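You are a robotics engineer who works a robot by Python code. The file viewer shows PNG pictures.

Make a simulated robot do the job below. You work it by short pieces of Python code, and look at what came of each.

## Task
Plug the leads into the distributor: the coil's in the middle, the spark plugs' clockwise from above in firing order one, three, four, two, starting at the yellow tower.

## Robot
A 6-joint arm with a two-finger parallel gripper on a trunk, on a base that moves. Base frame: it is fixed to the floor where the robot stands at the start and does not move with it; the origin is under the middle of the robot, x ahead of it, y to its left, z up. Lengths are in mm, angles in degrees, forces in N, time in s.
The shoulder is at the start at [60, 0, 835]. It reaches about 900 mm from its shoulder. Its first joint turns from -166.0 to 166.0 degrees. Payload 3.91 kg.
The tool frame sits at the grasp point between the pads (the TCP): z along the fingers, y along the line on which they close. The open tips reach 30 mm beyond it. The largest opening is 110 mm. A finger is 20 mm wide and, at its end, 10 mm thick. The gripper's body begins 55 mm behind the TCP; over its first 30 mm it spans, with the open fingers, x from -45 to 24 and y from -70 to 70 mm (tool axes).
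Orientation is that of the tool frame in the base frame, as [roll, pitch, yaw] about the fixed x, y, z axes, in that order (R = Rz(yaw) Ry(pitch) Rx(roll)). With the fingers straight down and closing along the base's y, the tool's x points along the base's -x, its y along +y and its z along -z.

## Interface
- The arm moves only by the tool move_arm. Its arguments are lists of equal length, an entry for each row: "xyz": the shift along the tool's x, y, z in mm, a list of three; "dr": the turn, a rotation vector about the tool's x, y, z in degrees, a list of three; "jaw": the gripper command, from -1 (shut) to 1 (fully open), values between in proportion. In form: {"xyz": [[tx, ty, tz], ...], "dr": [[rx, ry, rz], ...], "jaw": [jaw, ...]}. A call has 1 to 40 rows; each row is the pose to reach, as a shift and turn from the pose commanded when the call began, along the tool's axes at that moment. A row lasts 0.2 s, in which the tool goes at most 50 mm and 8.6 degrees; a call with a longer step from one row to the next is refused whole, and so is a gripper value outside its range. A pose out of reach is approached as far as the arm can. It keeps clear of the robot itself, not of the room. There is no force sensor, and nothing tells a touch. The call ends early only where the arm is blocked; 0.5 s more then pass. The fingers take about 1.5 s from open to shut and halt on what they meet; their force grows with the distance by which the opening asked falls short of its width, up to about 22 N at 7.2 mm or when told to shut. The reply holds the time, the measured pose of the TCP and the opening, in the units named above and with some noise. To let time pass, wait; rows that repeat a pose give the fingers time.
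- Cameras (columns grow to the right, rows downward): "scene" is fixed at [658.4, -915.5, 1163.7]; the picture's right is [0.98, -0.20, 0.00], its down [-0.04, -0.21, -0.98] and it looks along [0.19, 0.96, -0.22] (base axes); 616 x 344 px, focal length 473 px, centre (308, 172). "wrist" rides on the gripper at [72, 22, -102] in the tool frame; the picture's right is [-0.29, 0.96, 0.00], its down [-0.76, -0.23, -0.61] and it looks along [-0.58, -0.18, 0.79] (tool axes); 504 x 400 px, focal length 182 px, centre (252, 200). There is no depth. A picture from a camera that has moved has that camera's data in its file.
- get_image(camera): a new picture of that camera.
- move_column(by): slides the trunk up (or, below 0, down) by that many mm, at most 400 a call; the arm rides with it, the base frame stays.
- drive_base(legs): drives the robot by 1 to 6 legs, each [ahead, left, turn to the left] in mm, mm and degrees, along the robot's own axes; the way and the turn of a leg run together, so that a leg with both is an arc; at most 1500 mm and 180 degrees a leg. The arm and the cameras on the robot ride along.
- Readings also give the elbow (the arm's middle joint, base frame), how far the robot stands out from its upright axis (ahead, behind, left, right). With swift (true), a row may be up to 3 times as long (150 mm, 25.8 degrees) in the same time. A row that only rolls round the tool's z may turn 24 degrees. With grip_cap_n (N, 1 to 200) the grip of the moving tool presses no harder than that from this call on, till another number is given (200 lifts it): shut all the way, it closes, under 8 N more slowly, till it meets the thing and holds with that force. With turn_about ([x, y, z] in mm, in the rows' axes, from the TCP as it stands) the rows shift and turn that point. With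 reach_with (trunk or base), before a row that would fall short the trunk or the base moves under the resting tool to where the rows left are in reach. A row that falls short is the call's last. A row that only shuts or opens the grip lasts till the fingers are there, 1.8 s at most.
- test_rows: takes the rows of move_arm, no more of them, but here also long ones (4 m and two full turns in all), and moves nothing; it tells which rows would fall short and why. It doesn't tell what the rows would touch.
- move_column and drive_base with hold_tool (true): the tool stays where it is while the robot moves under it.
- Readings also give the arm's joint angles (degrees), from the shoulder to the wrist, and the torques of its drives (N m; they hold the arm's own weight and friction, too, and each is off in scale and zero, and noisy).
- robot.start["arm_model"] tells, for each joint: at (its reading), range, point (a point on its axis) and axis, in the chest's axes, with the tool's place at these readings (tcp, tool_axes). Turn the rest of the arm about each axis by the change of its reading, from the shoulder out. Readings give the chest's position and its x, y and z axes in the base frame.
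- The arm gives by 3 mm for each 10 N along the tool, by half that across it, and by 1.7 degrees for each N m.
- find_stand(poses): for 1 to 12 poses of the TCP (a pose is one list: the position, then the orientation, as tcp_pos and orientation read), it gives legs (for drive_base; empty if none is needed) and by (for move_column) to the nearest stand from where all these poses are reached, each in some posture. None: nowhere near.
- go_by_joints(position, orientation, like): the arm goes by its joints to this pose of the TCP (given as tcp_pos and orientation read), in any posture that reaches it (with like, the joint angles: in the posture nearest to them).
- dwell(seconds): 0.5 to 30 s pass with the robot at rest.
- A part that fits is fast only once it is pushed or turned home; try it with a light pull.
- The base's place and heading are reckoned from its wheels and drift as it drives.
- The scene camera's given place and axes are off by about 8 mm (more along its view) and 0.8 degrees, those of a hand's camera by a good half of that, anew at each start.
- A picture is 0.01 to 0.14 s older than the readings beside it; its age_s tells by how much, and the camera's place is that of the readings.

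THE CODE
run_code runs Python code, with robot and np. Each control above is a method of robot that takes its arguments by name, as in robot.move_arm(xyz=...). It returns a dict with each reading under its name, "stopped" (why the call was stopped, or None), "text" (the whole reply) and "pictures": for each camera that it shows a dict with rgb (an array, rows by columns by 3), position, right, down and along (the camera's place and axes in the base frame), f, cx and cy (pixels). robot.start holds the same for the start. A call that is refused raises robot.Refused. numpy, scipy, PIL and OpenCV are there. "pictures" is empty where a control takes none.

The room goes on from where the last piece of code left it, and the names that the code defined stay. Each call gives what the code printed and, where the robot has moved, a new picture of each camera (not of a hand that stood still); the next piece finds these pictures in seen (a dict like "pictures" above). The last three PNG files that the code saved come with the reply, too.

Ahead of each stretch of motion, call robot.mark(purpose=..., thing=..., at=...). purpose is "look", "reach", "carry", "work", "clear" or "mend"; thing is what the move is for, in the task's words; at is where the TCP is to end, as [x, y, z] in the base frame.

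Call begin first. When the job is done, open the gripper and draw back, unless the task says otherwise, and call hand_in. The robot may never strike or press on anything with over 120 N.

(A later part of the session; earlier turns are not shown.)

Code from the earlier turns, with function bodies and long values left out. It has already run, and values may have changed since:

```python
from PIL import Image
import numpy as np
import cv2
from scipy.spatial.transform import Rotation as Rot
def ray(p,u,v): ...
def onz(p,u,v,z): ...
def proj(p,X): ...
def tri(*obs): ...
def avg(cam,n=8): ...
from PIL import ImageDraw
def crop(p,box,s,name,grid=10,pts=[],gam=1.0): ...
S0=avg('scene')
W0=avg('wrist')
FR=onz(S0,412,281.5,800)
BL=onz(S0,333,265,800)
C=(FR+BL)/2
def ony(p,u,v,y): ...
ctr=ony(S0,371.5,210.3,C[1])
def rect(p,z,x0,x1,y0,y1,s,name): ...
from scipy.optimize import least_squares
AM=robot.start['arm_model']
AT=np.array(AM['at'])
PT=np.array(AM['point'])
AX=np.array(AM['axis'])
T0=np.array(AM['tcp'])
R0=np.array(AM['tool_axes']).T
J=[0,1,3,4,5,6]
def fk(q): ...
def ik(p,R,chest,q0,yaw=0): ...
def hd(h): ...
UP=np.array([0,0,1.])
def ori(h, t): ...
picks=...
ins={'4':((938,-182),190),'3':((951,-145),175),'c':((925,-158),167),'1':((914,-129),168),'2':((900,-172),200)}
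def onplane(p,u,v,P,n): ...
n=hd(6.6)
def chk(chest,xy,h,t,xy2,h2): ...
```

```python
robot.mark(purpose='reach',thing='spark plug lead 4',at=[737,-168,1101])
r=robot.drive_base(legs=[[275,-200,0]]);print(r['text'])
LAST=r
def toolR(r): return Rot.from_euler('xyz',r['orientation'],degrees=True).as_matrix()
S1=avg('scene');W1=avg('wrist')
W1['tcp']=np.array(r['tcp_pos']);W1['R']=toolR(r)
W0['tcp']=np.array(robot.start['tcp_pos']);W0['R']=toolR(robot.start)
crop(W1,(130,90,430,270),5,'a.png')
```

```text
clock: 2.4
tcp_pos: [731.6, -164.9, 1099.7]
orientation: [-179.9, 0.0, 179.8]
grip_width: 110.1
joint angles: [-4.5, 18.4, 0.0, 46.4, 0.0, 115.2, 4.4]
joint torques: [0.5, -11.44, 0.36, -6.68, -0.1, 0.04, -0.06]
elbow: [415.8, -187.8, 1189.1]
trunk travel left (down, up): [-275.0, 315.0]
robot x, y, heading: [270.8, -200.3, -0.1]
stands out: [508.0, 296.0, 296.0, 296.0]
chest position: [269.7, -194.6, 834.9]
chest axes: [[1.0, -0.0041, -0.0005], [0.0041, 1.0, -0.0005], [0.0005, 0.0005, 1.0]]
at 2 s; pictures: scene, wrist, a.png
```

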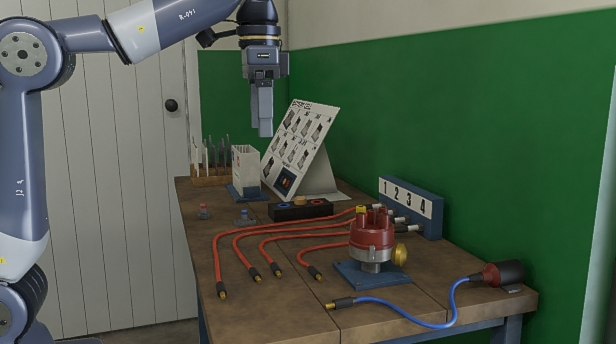

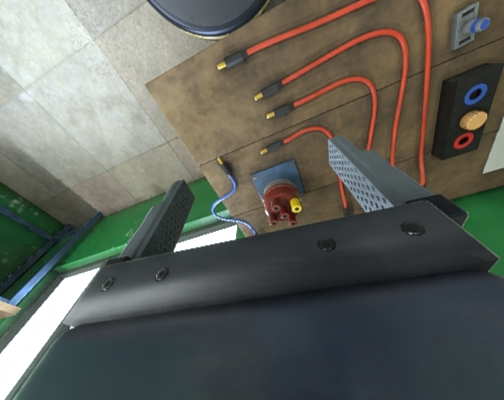

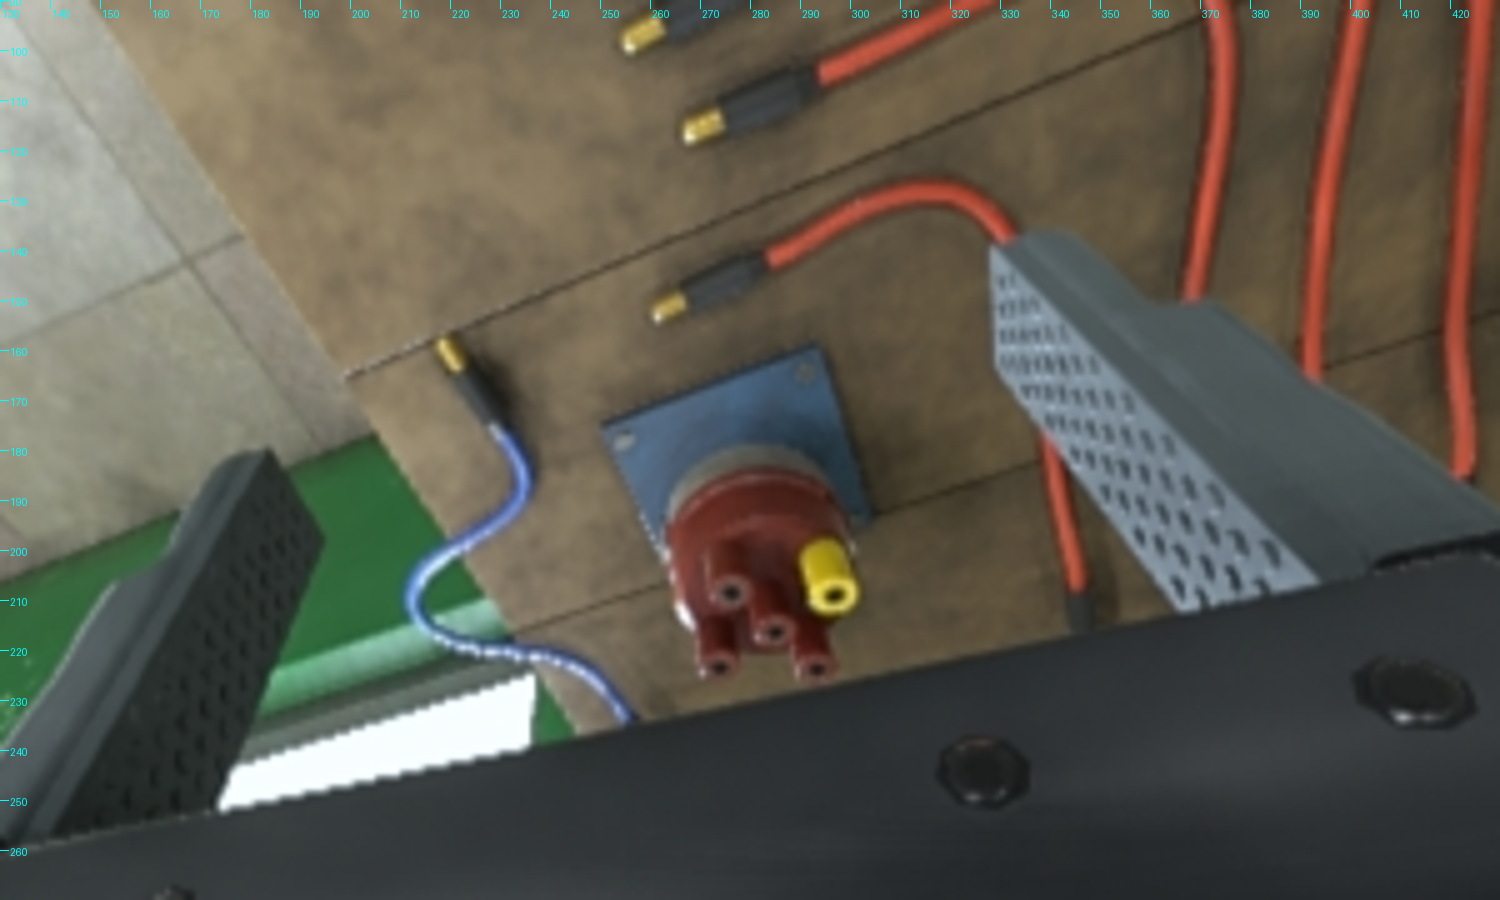

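```python
for i in range(3):
    p=robot.get_image(camera='wrist')['pictures']['wrist'];print(p['position'],p['along']*100)
p=W0
CP0=W0['R'].T@(p['position']-W0['tcp']);CR0=W0['R'].T@np.stack([p['right'],p['down'],p['along']],1)
print(CP0,CR0, W1['R'].T@(W1['position']-W1['tcp']))
def toolcam(cp,cr): return dict(position=cp,right=cr[:,0],down=cr[:,1],along=cr[:,2],f=182.1,cx=252.,cy=200.)
tc=toolcam(CP0,CR0)
fp=[proj(tc,(x,y,30)) for y in(55,-55) for x in(10,-10)];print(fp)
crop(W1,(245,150,315,235),14,'a.png',gam=0.8)
crop(W1,(205,40,305,165),10,'b.png',gam=0.8)
crop(W1,(150,125,400,260),6,'c.png',pts=fp,gam=0.7)
```

```text
[ 660.4 -142.8 1203.6] [ 58.13 -18.   -79.35]
[ 660.4 -142.8 1203.6] [ 58.13 -18.   -79.35]
[ 660.4 -142.8 1203.6] [ 58.13 -18.   -79.35]
[  71.     22.18 -102.16] [[-0.29 -0.76 -0.58]
 [ 0.96 -0.23 -0.18]
 [ 0.   -0.61  0.79]] [  71.28   21.67 -103.94]
[array([318.71, 144.03]), array([320.58, 167.43]), array([185.79, 180.69]), array([196.78, 198.77])]
at 2 s; pictures: a.png, b.png, c.png
```

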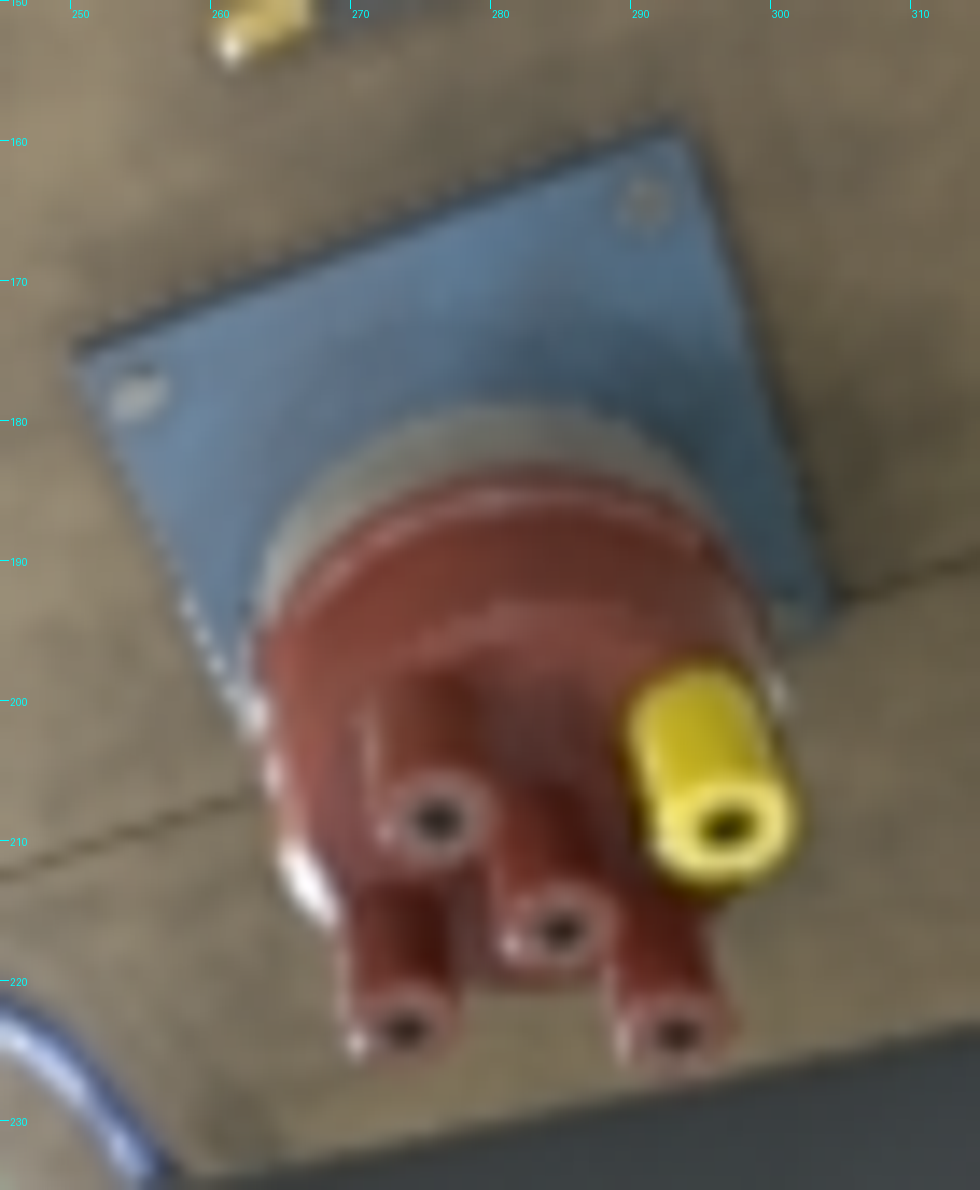

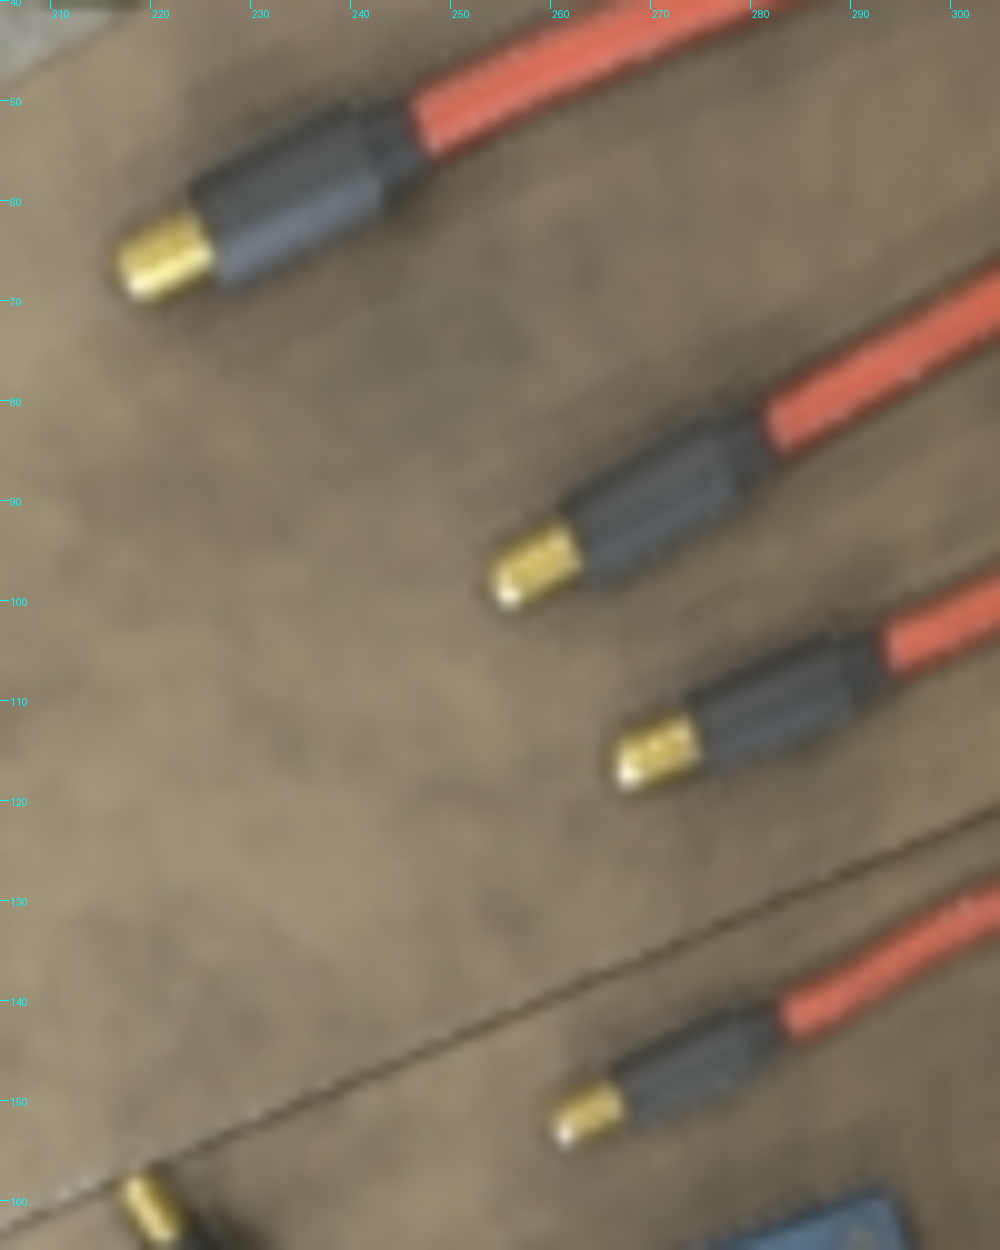

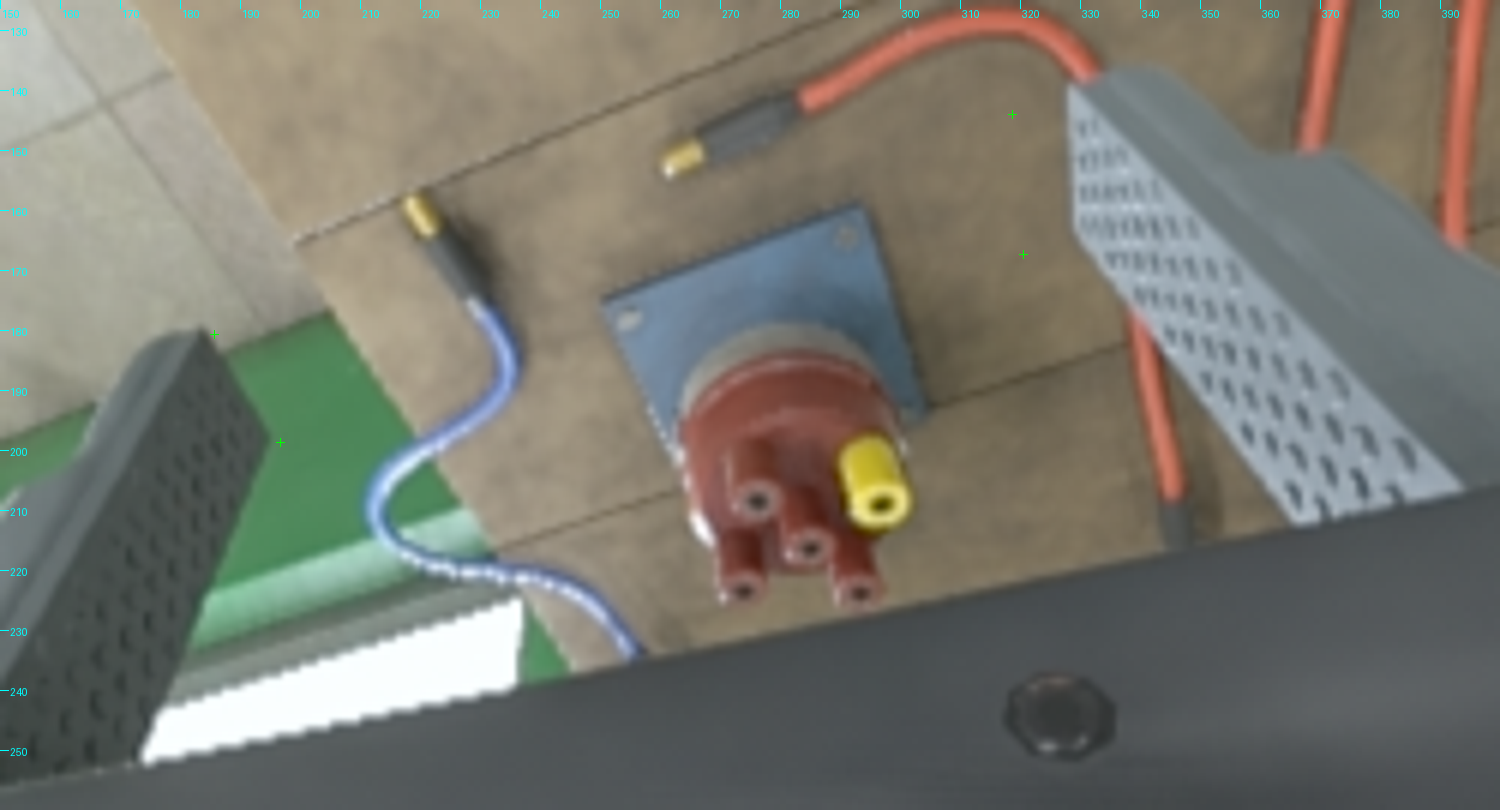

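```python
OB={}
OB['S']=(S0,{'t1':(360.9,206.0),'t2':(360.8,213.6),'t4':(384.0,214.0),'t3':(383.6,207.2),'t0':(371.3,210.3),
 'scFL':(358.2,283.2),'scFR':(405.6,275.6),'scBL':(338.5,263.0),
 'pin1':(222.6,295.3),'pin2':(258.2,279.2),'pin3':(278.6,274.0),'pin4':(319.5,278.0),'pinc':(329.6,305.8),'seam':(340.2,329.6),'seam2':(447,310.0)})
OB['W1']=(W1,{'t1':(296.8,209.0),'t2':(276.1,208.4),'t4':(273.9,223.5),'t3':(293.3,223.8),'t0':(285.0,216.4),
 'scFL':(254.8,178.2),'scBL':(291.0,164.5),
 'pin1':(221.5,65.7),'pin2':(258.6,96.6),'pin3':(270.6,115.3),'pin4':(263.8,151.5),'pinc':(220.0,160.8),'seam':(199.2,165.3),'seam2':(232.3,217.5)})
for k in OB['W1'][1]:
    print(k,*tri((S0,*OB['S'][1][k]),(W1,*OB['W1'][1][k])))
fo=np.array([(328.2,139.0),(329,163.5),(183.8,179.8),(195,197.6)])
CPn=np.array([71.5,22,-102.5])
def fres(x,free=(0,0)):
    tc=toolcam(CPn+x[:3],Rot.from_rotvec(np.radians(x[3:6])).as_matrix()@CR0)
    r=np.array([proj(tc,(xx,yy*(55+x[6]),30+x[7])) for yy in(1,-1) for xx in(10,-10)])-fo
    return np.r_[r.ravel()/0.4,x[:3]/3,x[3:6]/0.4,x[6]/free[0],x[7]/free[1]]
for fr in[(.01,.01),(5,.01),(.01,8),(5,8)]:
    s=least_squares(fres,np.zeros(8),args=(fr,));print(fr,s.x,s.cost,s.fun[:8]*.4)
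crop(S1,(225,20,305,145),9,'a.png',gam=0.8,pts=[proj(S1,W1['tcp']+W1['R']@np.array([x,y,30])) for x in(10,-10) for y in(55,-55)])
```

```text
t1 [ 916.04 -126.51  918.69] [1.6, 1.6]
t2 [ 903.17 -166.66  917.48] [1.6, 1.6]
t4 [ 940.91 -180.24  919.37] [2.5, 2.5]
t3 [ 954.87 -140.16  918.8 ] [2.3, 2.3]
t0 [ 927.51 -153.31  918.81] [2.7, 2.7]
scFL [ 887.58 -205.88  806.25] [0.2, 0.2]
scBL [ 878.1  -112.14  803.84] [0.3, 0.3]
pin1 [ 656.5  -197.38  802.73] [5.0, 5.0]
pin2 [ 720.61 -147.65  801.47] [3.3, 3.3]
pin3 [ 759.44 -133.27  801.22] [2.4, 2.4]
pin4 [ 828.53 -166.44  802.69] [1.0, 1.0]
pinc [ 820.03 -271.42  805.5 ] [1.7, 1.7]
seam [ 820.54 -327.8   797.64] [2.9, 2.9]
seam2 [ 998.62 -309.5   801.66] [1.7, 1.7]
(0.01, 0.01) [-5.71 -3.99  9.06 -0.06 -0.33  0.08  0.   -0.  ] 15.522310819449574 [-0.4  -0.47  0.03  0.69 -0.17 -0.86  0.61  0.73]
(5, 0.01) [-1.76 -2.29  0.19  0.06 -0.1   0.14  4.04 -0.  ] 1.6470434158714018 [-0.19  0.25  0.21 -0.19 -0.01 -0.2  -0.01  0.15]
(0.01, 8) [-5.46 -3.81  1.16  0.   -0.48  0.11  0.   -8.22] 11.382827209543693 [-0.34 -0.47  0.08  0.7  -0.25 -0.81  0.57  0.74]
(5, 8) [-1.79 -2.3   0.04  0.06 -0.1   0.14  4.   -0.25] 1.6444066452159127 [-0.19  0.24  0.21 -0.18 -0.02 -0.2  -0.01  0.15]
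at 2 s; pictures: a.png
```

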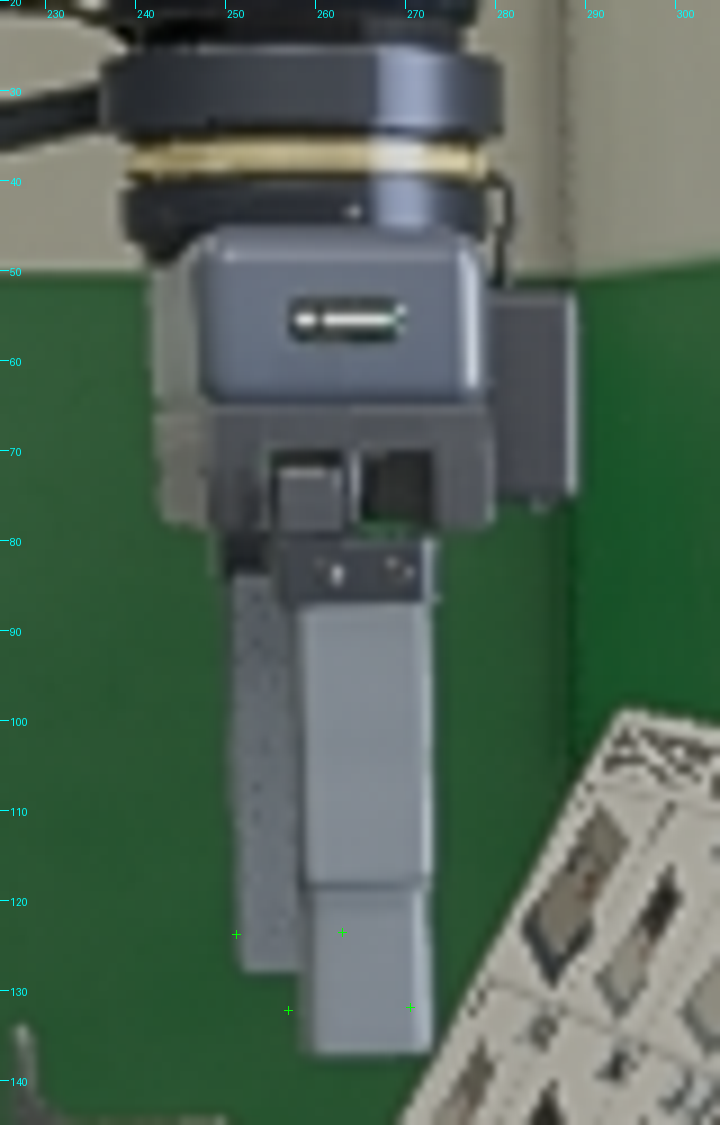

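```python
from scipy.spatial.transform import Slerp
from scipy.interpolate import PchipInterpolator
def jw(mm): return float(np.clip(-1+2*mm/110,-1,1))
CRn=np.array([[-0.2883,-0.7600,-0.5824],[0.9576,-0.2288,-0.1753],[0,-0.6083,0.7937]]);CRn=Rot.from_matrix(CRn).as_matrix()
CPn=np.array([71.6,21.6,-102.4])
def pose_of(p):
    R=Rot.from_matrix(np.stack([p['right'],p['down'],p['along']],1)).as_matrix()@CRn.T
    return np.array(p['position'])-R@CPn,R
def cur(): return pose_of(robot.get_image(camera='wrist')['pictures']['wrist'])
JAW=[110.]
def plan(wps,v=32,w=7.0,p0=None,ease=True,off=np.zeros(3)):
    """wps: (point, R, opening); point = TCP + R@off. Smooth path through them."""
    p0,Rs=cur() if p0 is None else p0
    P=[p0+Rs@off]+[np.array(a[0],float) for a in wps];Rr=[Rs]+[a[1] for a in wps];G=[JAW[0]]+[a[2] for a in wps]
    rr=Rot.from_matrix(np.array(Rr))
    d=[max(np.linalg.norm(P[i+1]-P[i])/v,np.degrees((rr[i+1]*rr[i].inv()).magnitude())/w,1e-3) for i in range(len(wps))]
    s=np.r_[0,np.cumsum(d)];sl=Slerp(s,rr);fp=PchipInterpolator(s,np.array(P)) 
    L=s[-1]
    n=max(1,int(np.ceil(L+(2 if ease else 0))))
    if ease and n>2:
        vv=np.minimum(1,np.minimum((np.arange(n)+.9)/2.4,(n-np.arange(n)-.3)/2.6));u=np.cumsum(vv)/vv.sum()*L
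    else: u=np.arange(1,n+1)/n*L
    u=np.clip(u,0,L);out=[]
    for x in u:
        R=sl(x).as_matrix();out.append((fp(x)-R@off,R,float(np.interp(x,s,G))))
    return (p0,Rs),out
def rows(start,out):
    p0,Rs=start
    return dict(xyz=[(Rs.T@(p-p0)).tolist() for p,R,g in out],dr=[np.degrees(Rot.from_matrix(Rs.T@R).as_rotvec()).tolist() for p,R,g in out],jaw=[jw(g) for p,R,g in out])
RD=[]
def run(start,out,**kw):
    global LAST
    r=robot.move_arm(**rows(start,out),**kw);JAW[0]=out[-1][2];LAST=r
    p,R=cur();RD.append((np.array(r['tcp_pos']),toolR(r),p,R))
    print('t',r['clock'],'stopped',r['stopped'],'tcp',p,'err',p-out[-1][0],np.degrees(Rot.from_matrix(R@out[-1][1].T).as_rotvec()),'grip',r['grip_width'],'q',r['joint angles'],'tq',r['joint torques'])
    return r
def sim(start,out):
    q=np.array(LAST['joint angles']);ch=np.array(LAST['chest position']);qs=[]
    for p,R,g in out:
        q,e=ik(p,R,ch,q);qs.append(np.r_[q[J],e,p])
    print(np.array(qs).round().astype(int))
print(cur()[0],W1['tcp'])
GO=np.array([0,0,22.])
R=ori(279,45)
st,out=plan([((800,-143,930),ori(262,37),45),((824,-141,850),R,36)],off=GO)
print(len(out));print(robot.test_rows(**rows(st,out))['text'])
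robot.mark(purpose='reach',thing='spark plug lead 4',at=(np.array([824,-141,808])-R@GO).round().tolist())
run(st,out)
W2=avg('wrist');S2=avg('scene')
crop(W2,(100,20,400,280),5,'a.png',gam=0.8)
```

```text
[ 731.86 -164.98 1101.23] [ 731.6 -164.9 1099.7]
18
would fall short: row 2, 3, 4, 5, 6, 7, 8, 9, 10, 11 (row 2: joint 5 at its end (1 is at the shoulder); short by 4.0 mm and 5.0 degrees; another posture of the arm reaches the last pose; with reach_with the robot looks for a place from which the rows are in reach)
t 3.4 stopped None tcp [ 732.74 -165.07 1099.37] err [-88.83 -39.43 233.82] [ 38.33 -32.66 -91.62] grip 103.9 q [-4.8, 18.5, 0.0, 46.7, -0.6, 114.9, 2.6] tq [0.5, -11.81, 0.67, -7.03, -0.08, 0.11, -0.04]
at 3 s; pictures: scene, wrist, a.png
```

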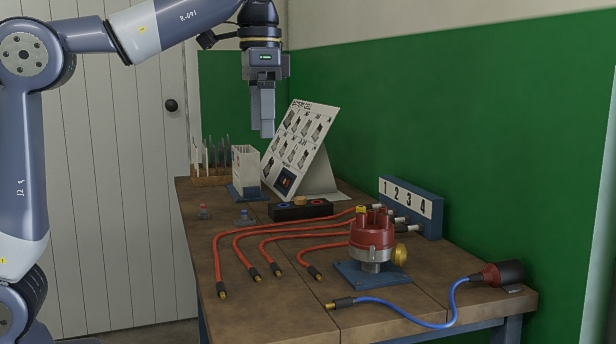

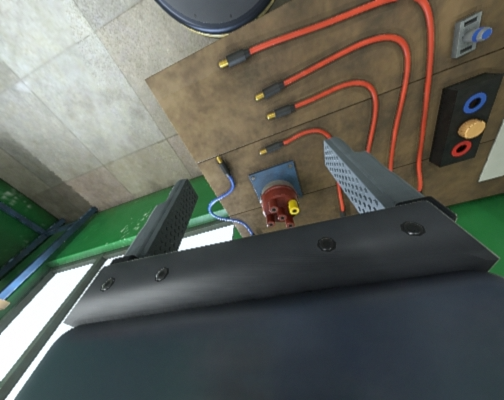

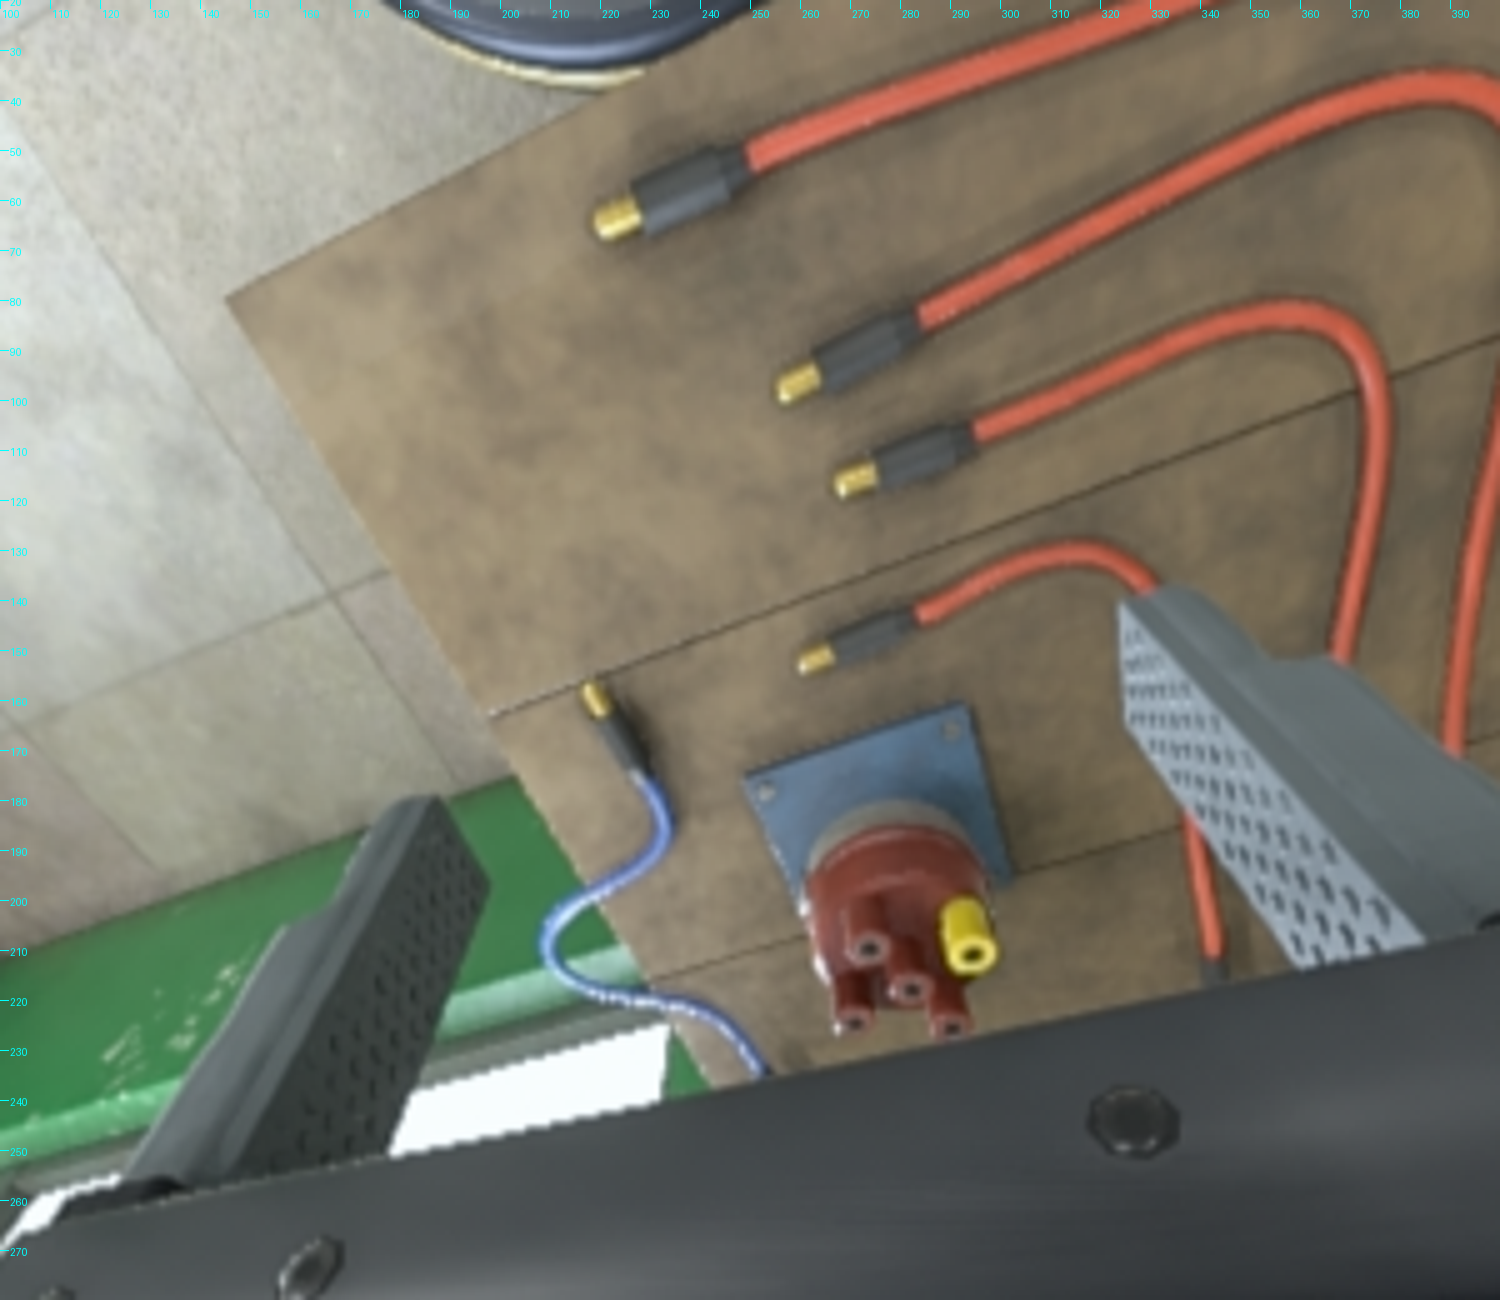

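```python
def ok(st,out):
    t=robot.test_rows(**rows(st,out))['text'];print('test:',t);return 'would fall short' not in t or t.lower().startswith('no')
st,out=plan([((768,-156,1005),ori(212,-6),70),((808,-145,915),ori(260,24),42),((824,-141,850),R,36)],off=GO)
sim(st,out)
if ok(st,out):
    run(st,out)
    W2=avg('wrist');S2=avg('scene')
    crop(W2,(100,20,400,280),5,'a.png',gam=0.8)
```

```text
[[  -5   19   48   -1  114    0    0  736 -164 1093]
 [  -5   18   50    0  110   -5    0  742 -163 1079]
 [  -4   18   54    1  106  -11    0  750 -161 1063]
 [  -4   18   56    1  102  -18    0  757 -159 1047]
 [  -4   18   59    2   98  -25    0  764 -158 1033]
 [  -4   20   59    1   97  -31    0  770 -156 1020]
 [  -6   22   58   -1   98  -35    0  776 -153 1008]
 [  -7   24   57   -4  100  -40    0  782 -150  998]
 [  -9   26   56   -7  100  -45    0  788 -148  987]
 [ -10   28   55  -10  101  -49    0  793 -145  977]
 [ -12   30   55  -13  101  -54    0  798 -143  967]
 [ -13   31   55  -16  101  -58    0  802 -140  956]
 [ -15   33   56  -20  101  -63    0  807 -138  945]
 [ -17   34   57  -23   99  -66    0  810 -135  931]
 [ -19   35   60  -28   97  -67    0  814 -133  916]
 [ -21   36   63  -33   94  -68    0  817 -130  900]
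 [ -23   37   66  -38   91  -68    0  819 -128  882]
 [ -24   38   68  -42   89  -67    0  821 -126  871]
 [ -24   39   69  -43   88  -67    0  822 -126  866]]
test: every row is in reach
t 7.7 stopped None tcp [ 822.26 -124.69  864.35] err [ 0.7   0.94 -1.2 ] [-0.28  0.24  0.09] grip 37.0 q [-24.7, 38.6, 0.0, 68.8, -43.0, 88.4, -67.2] tq [0.66, -17.85, 0.42, -6.14, -0.66, 0.45, -0.04]
at 8 s; pictures: scene, wrist, a.png
```

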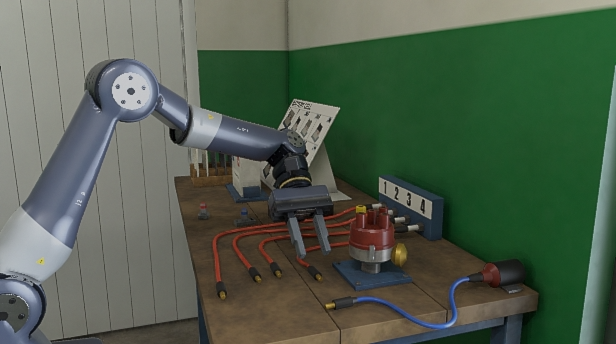

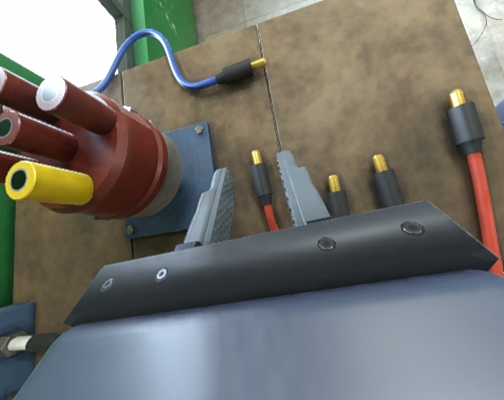

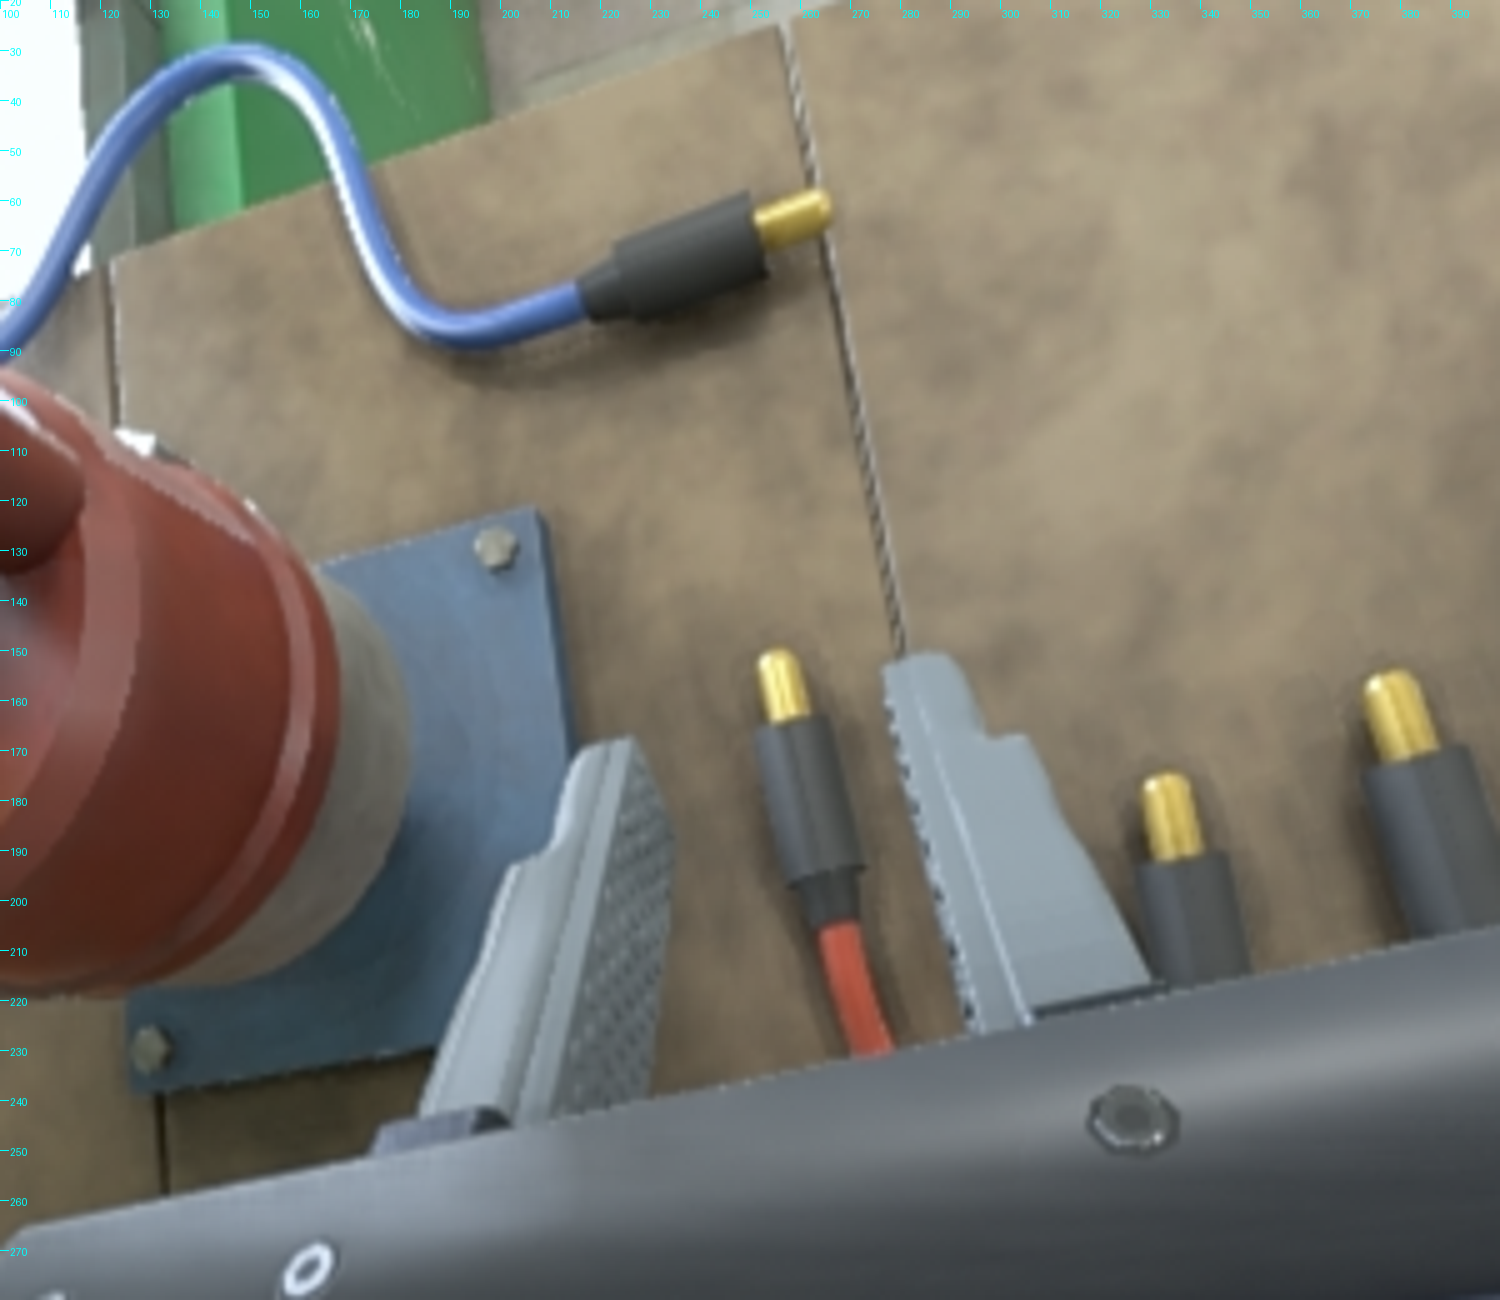

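```python
crop(W2,(205,135,305,235),12,'a.png',gam=0.8)
crop(W2,(0,55,110,215),8,'b.png',gam=0.8)
crop(W2,(310,70,504,230),7,'c.png',gam=0.8)
```

```text
at 8 s; pictures: a.png, b.png, c.png
```

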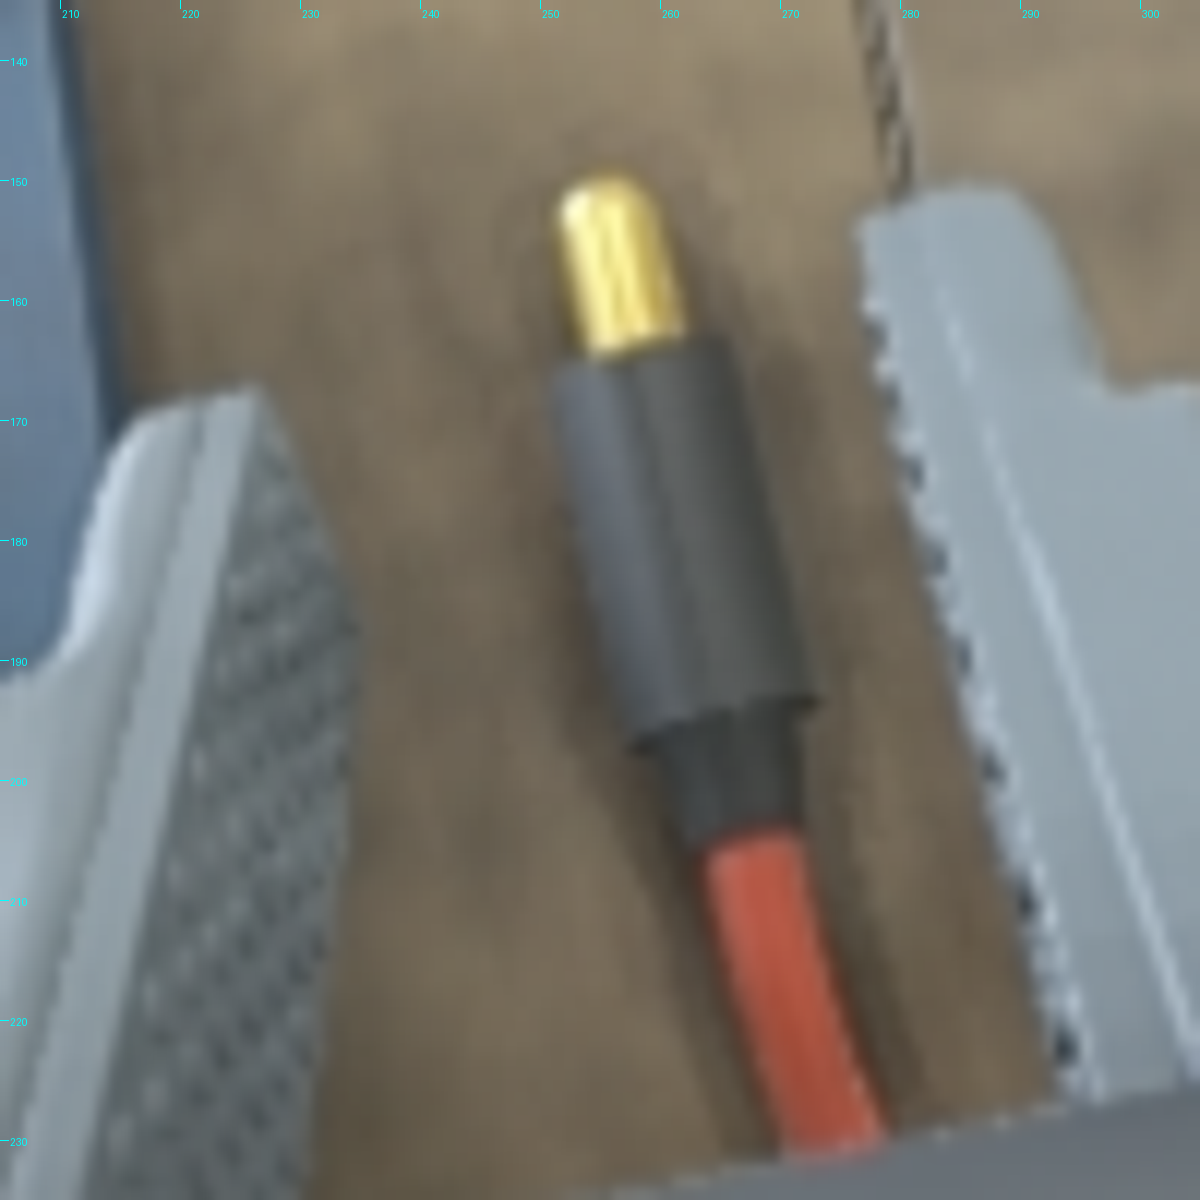

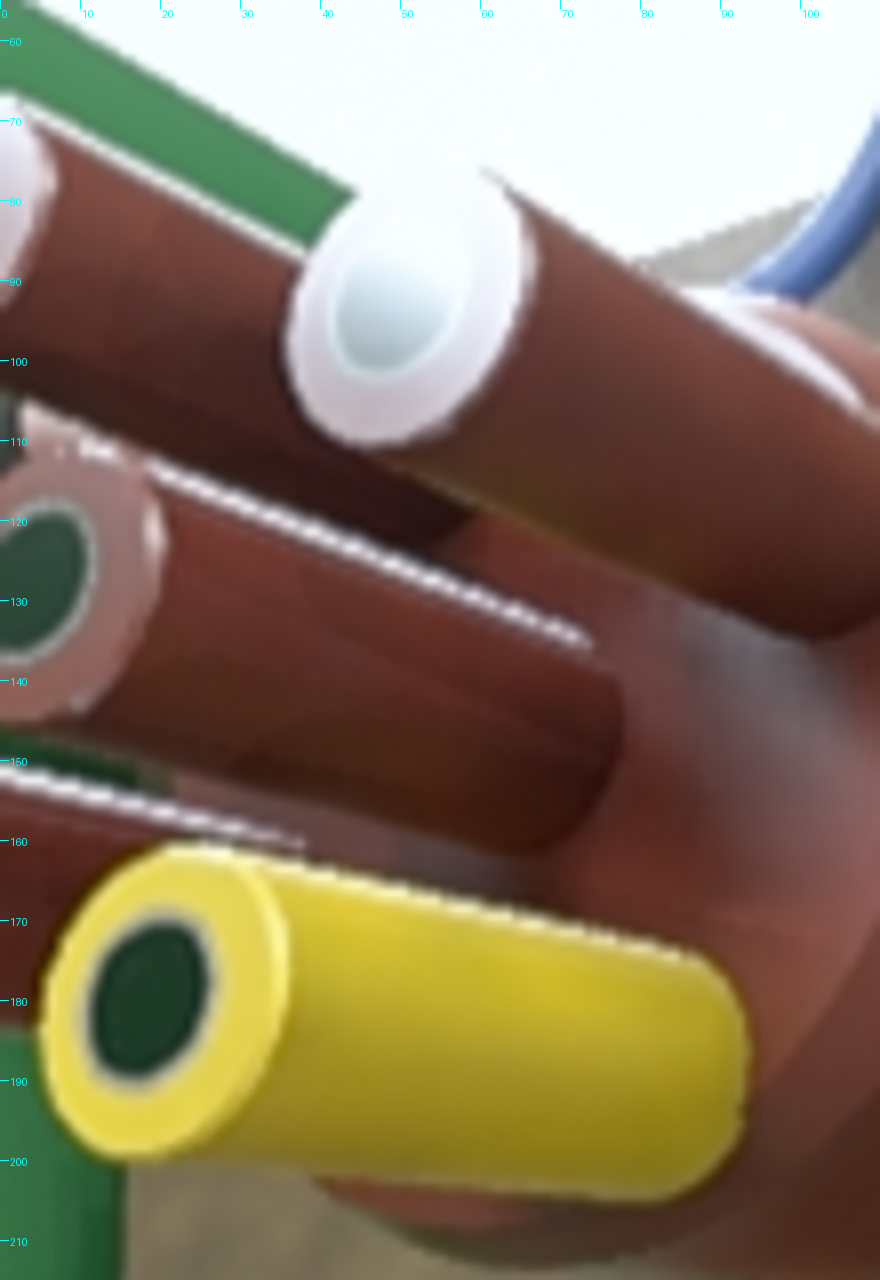

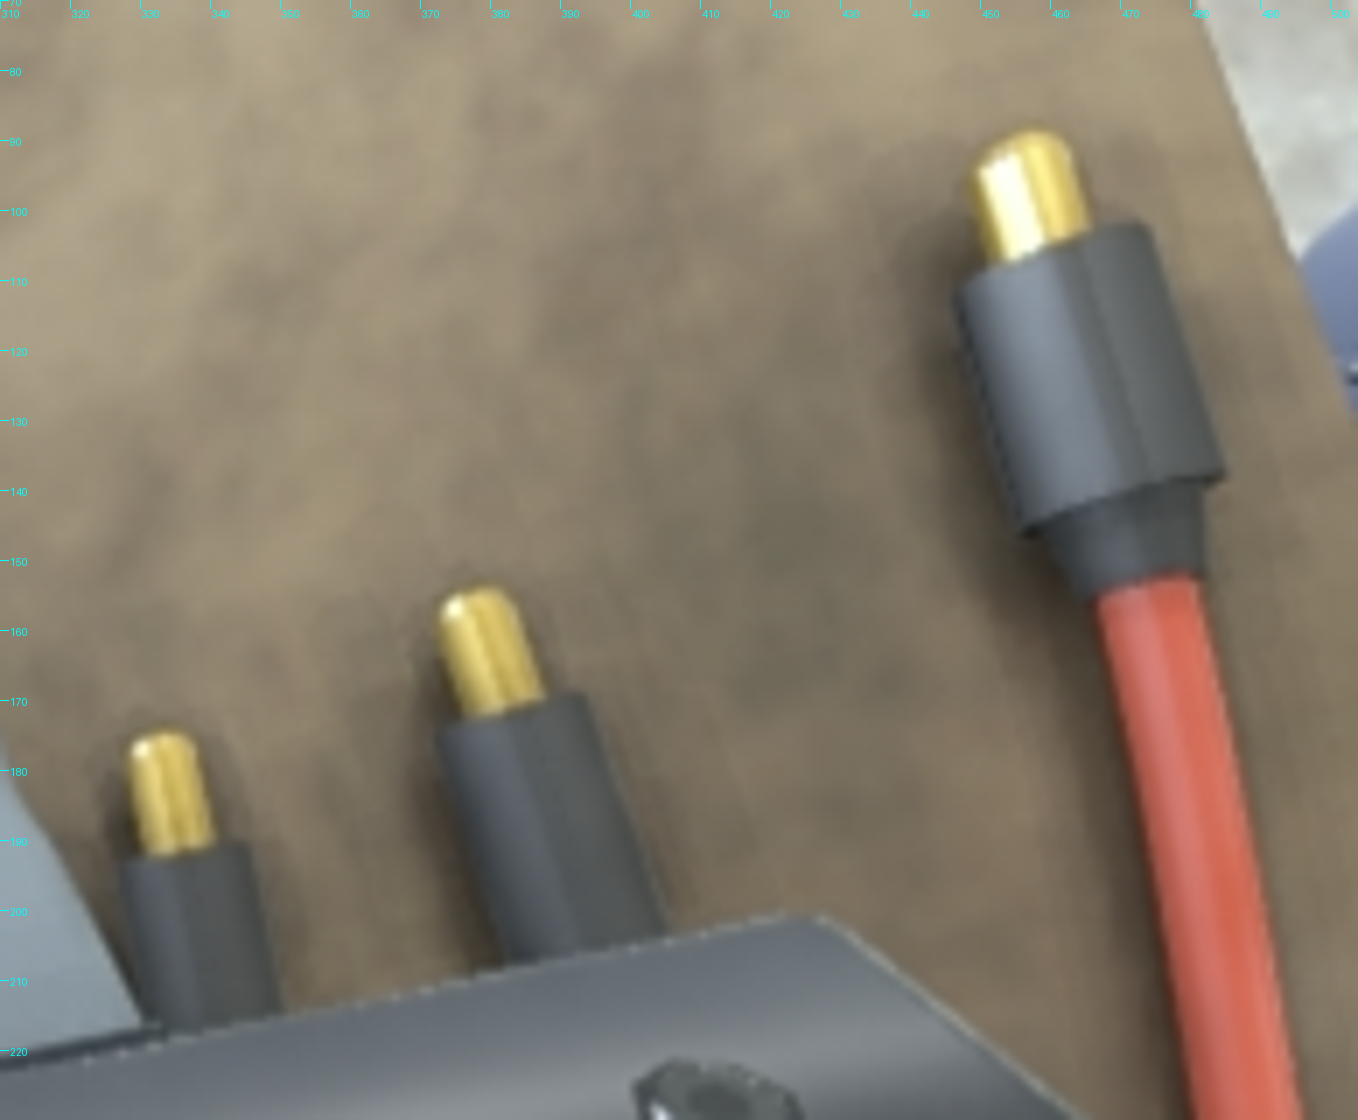

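```python
p2,R2=pose_of(W2)
crop(S2,(275,205,345,290),13,'d.png',gam=0.7,pts=[proj(S2,p2+R2@np.array([x,y,30])) for x in(10,-10) for y in(18.5,-18.5)])
crop(W2,(185,15,285,140),10,'e.png',gam=0.8)
crop(W1,(330,0,504,170),7,'f.png',gam=0.8)
```

```text
at 8 s; pictures: d.png, e.png, f.png
```

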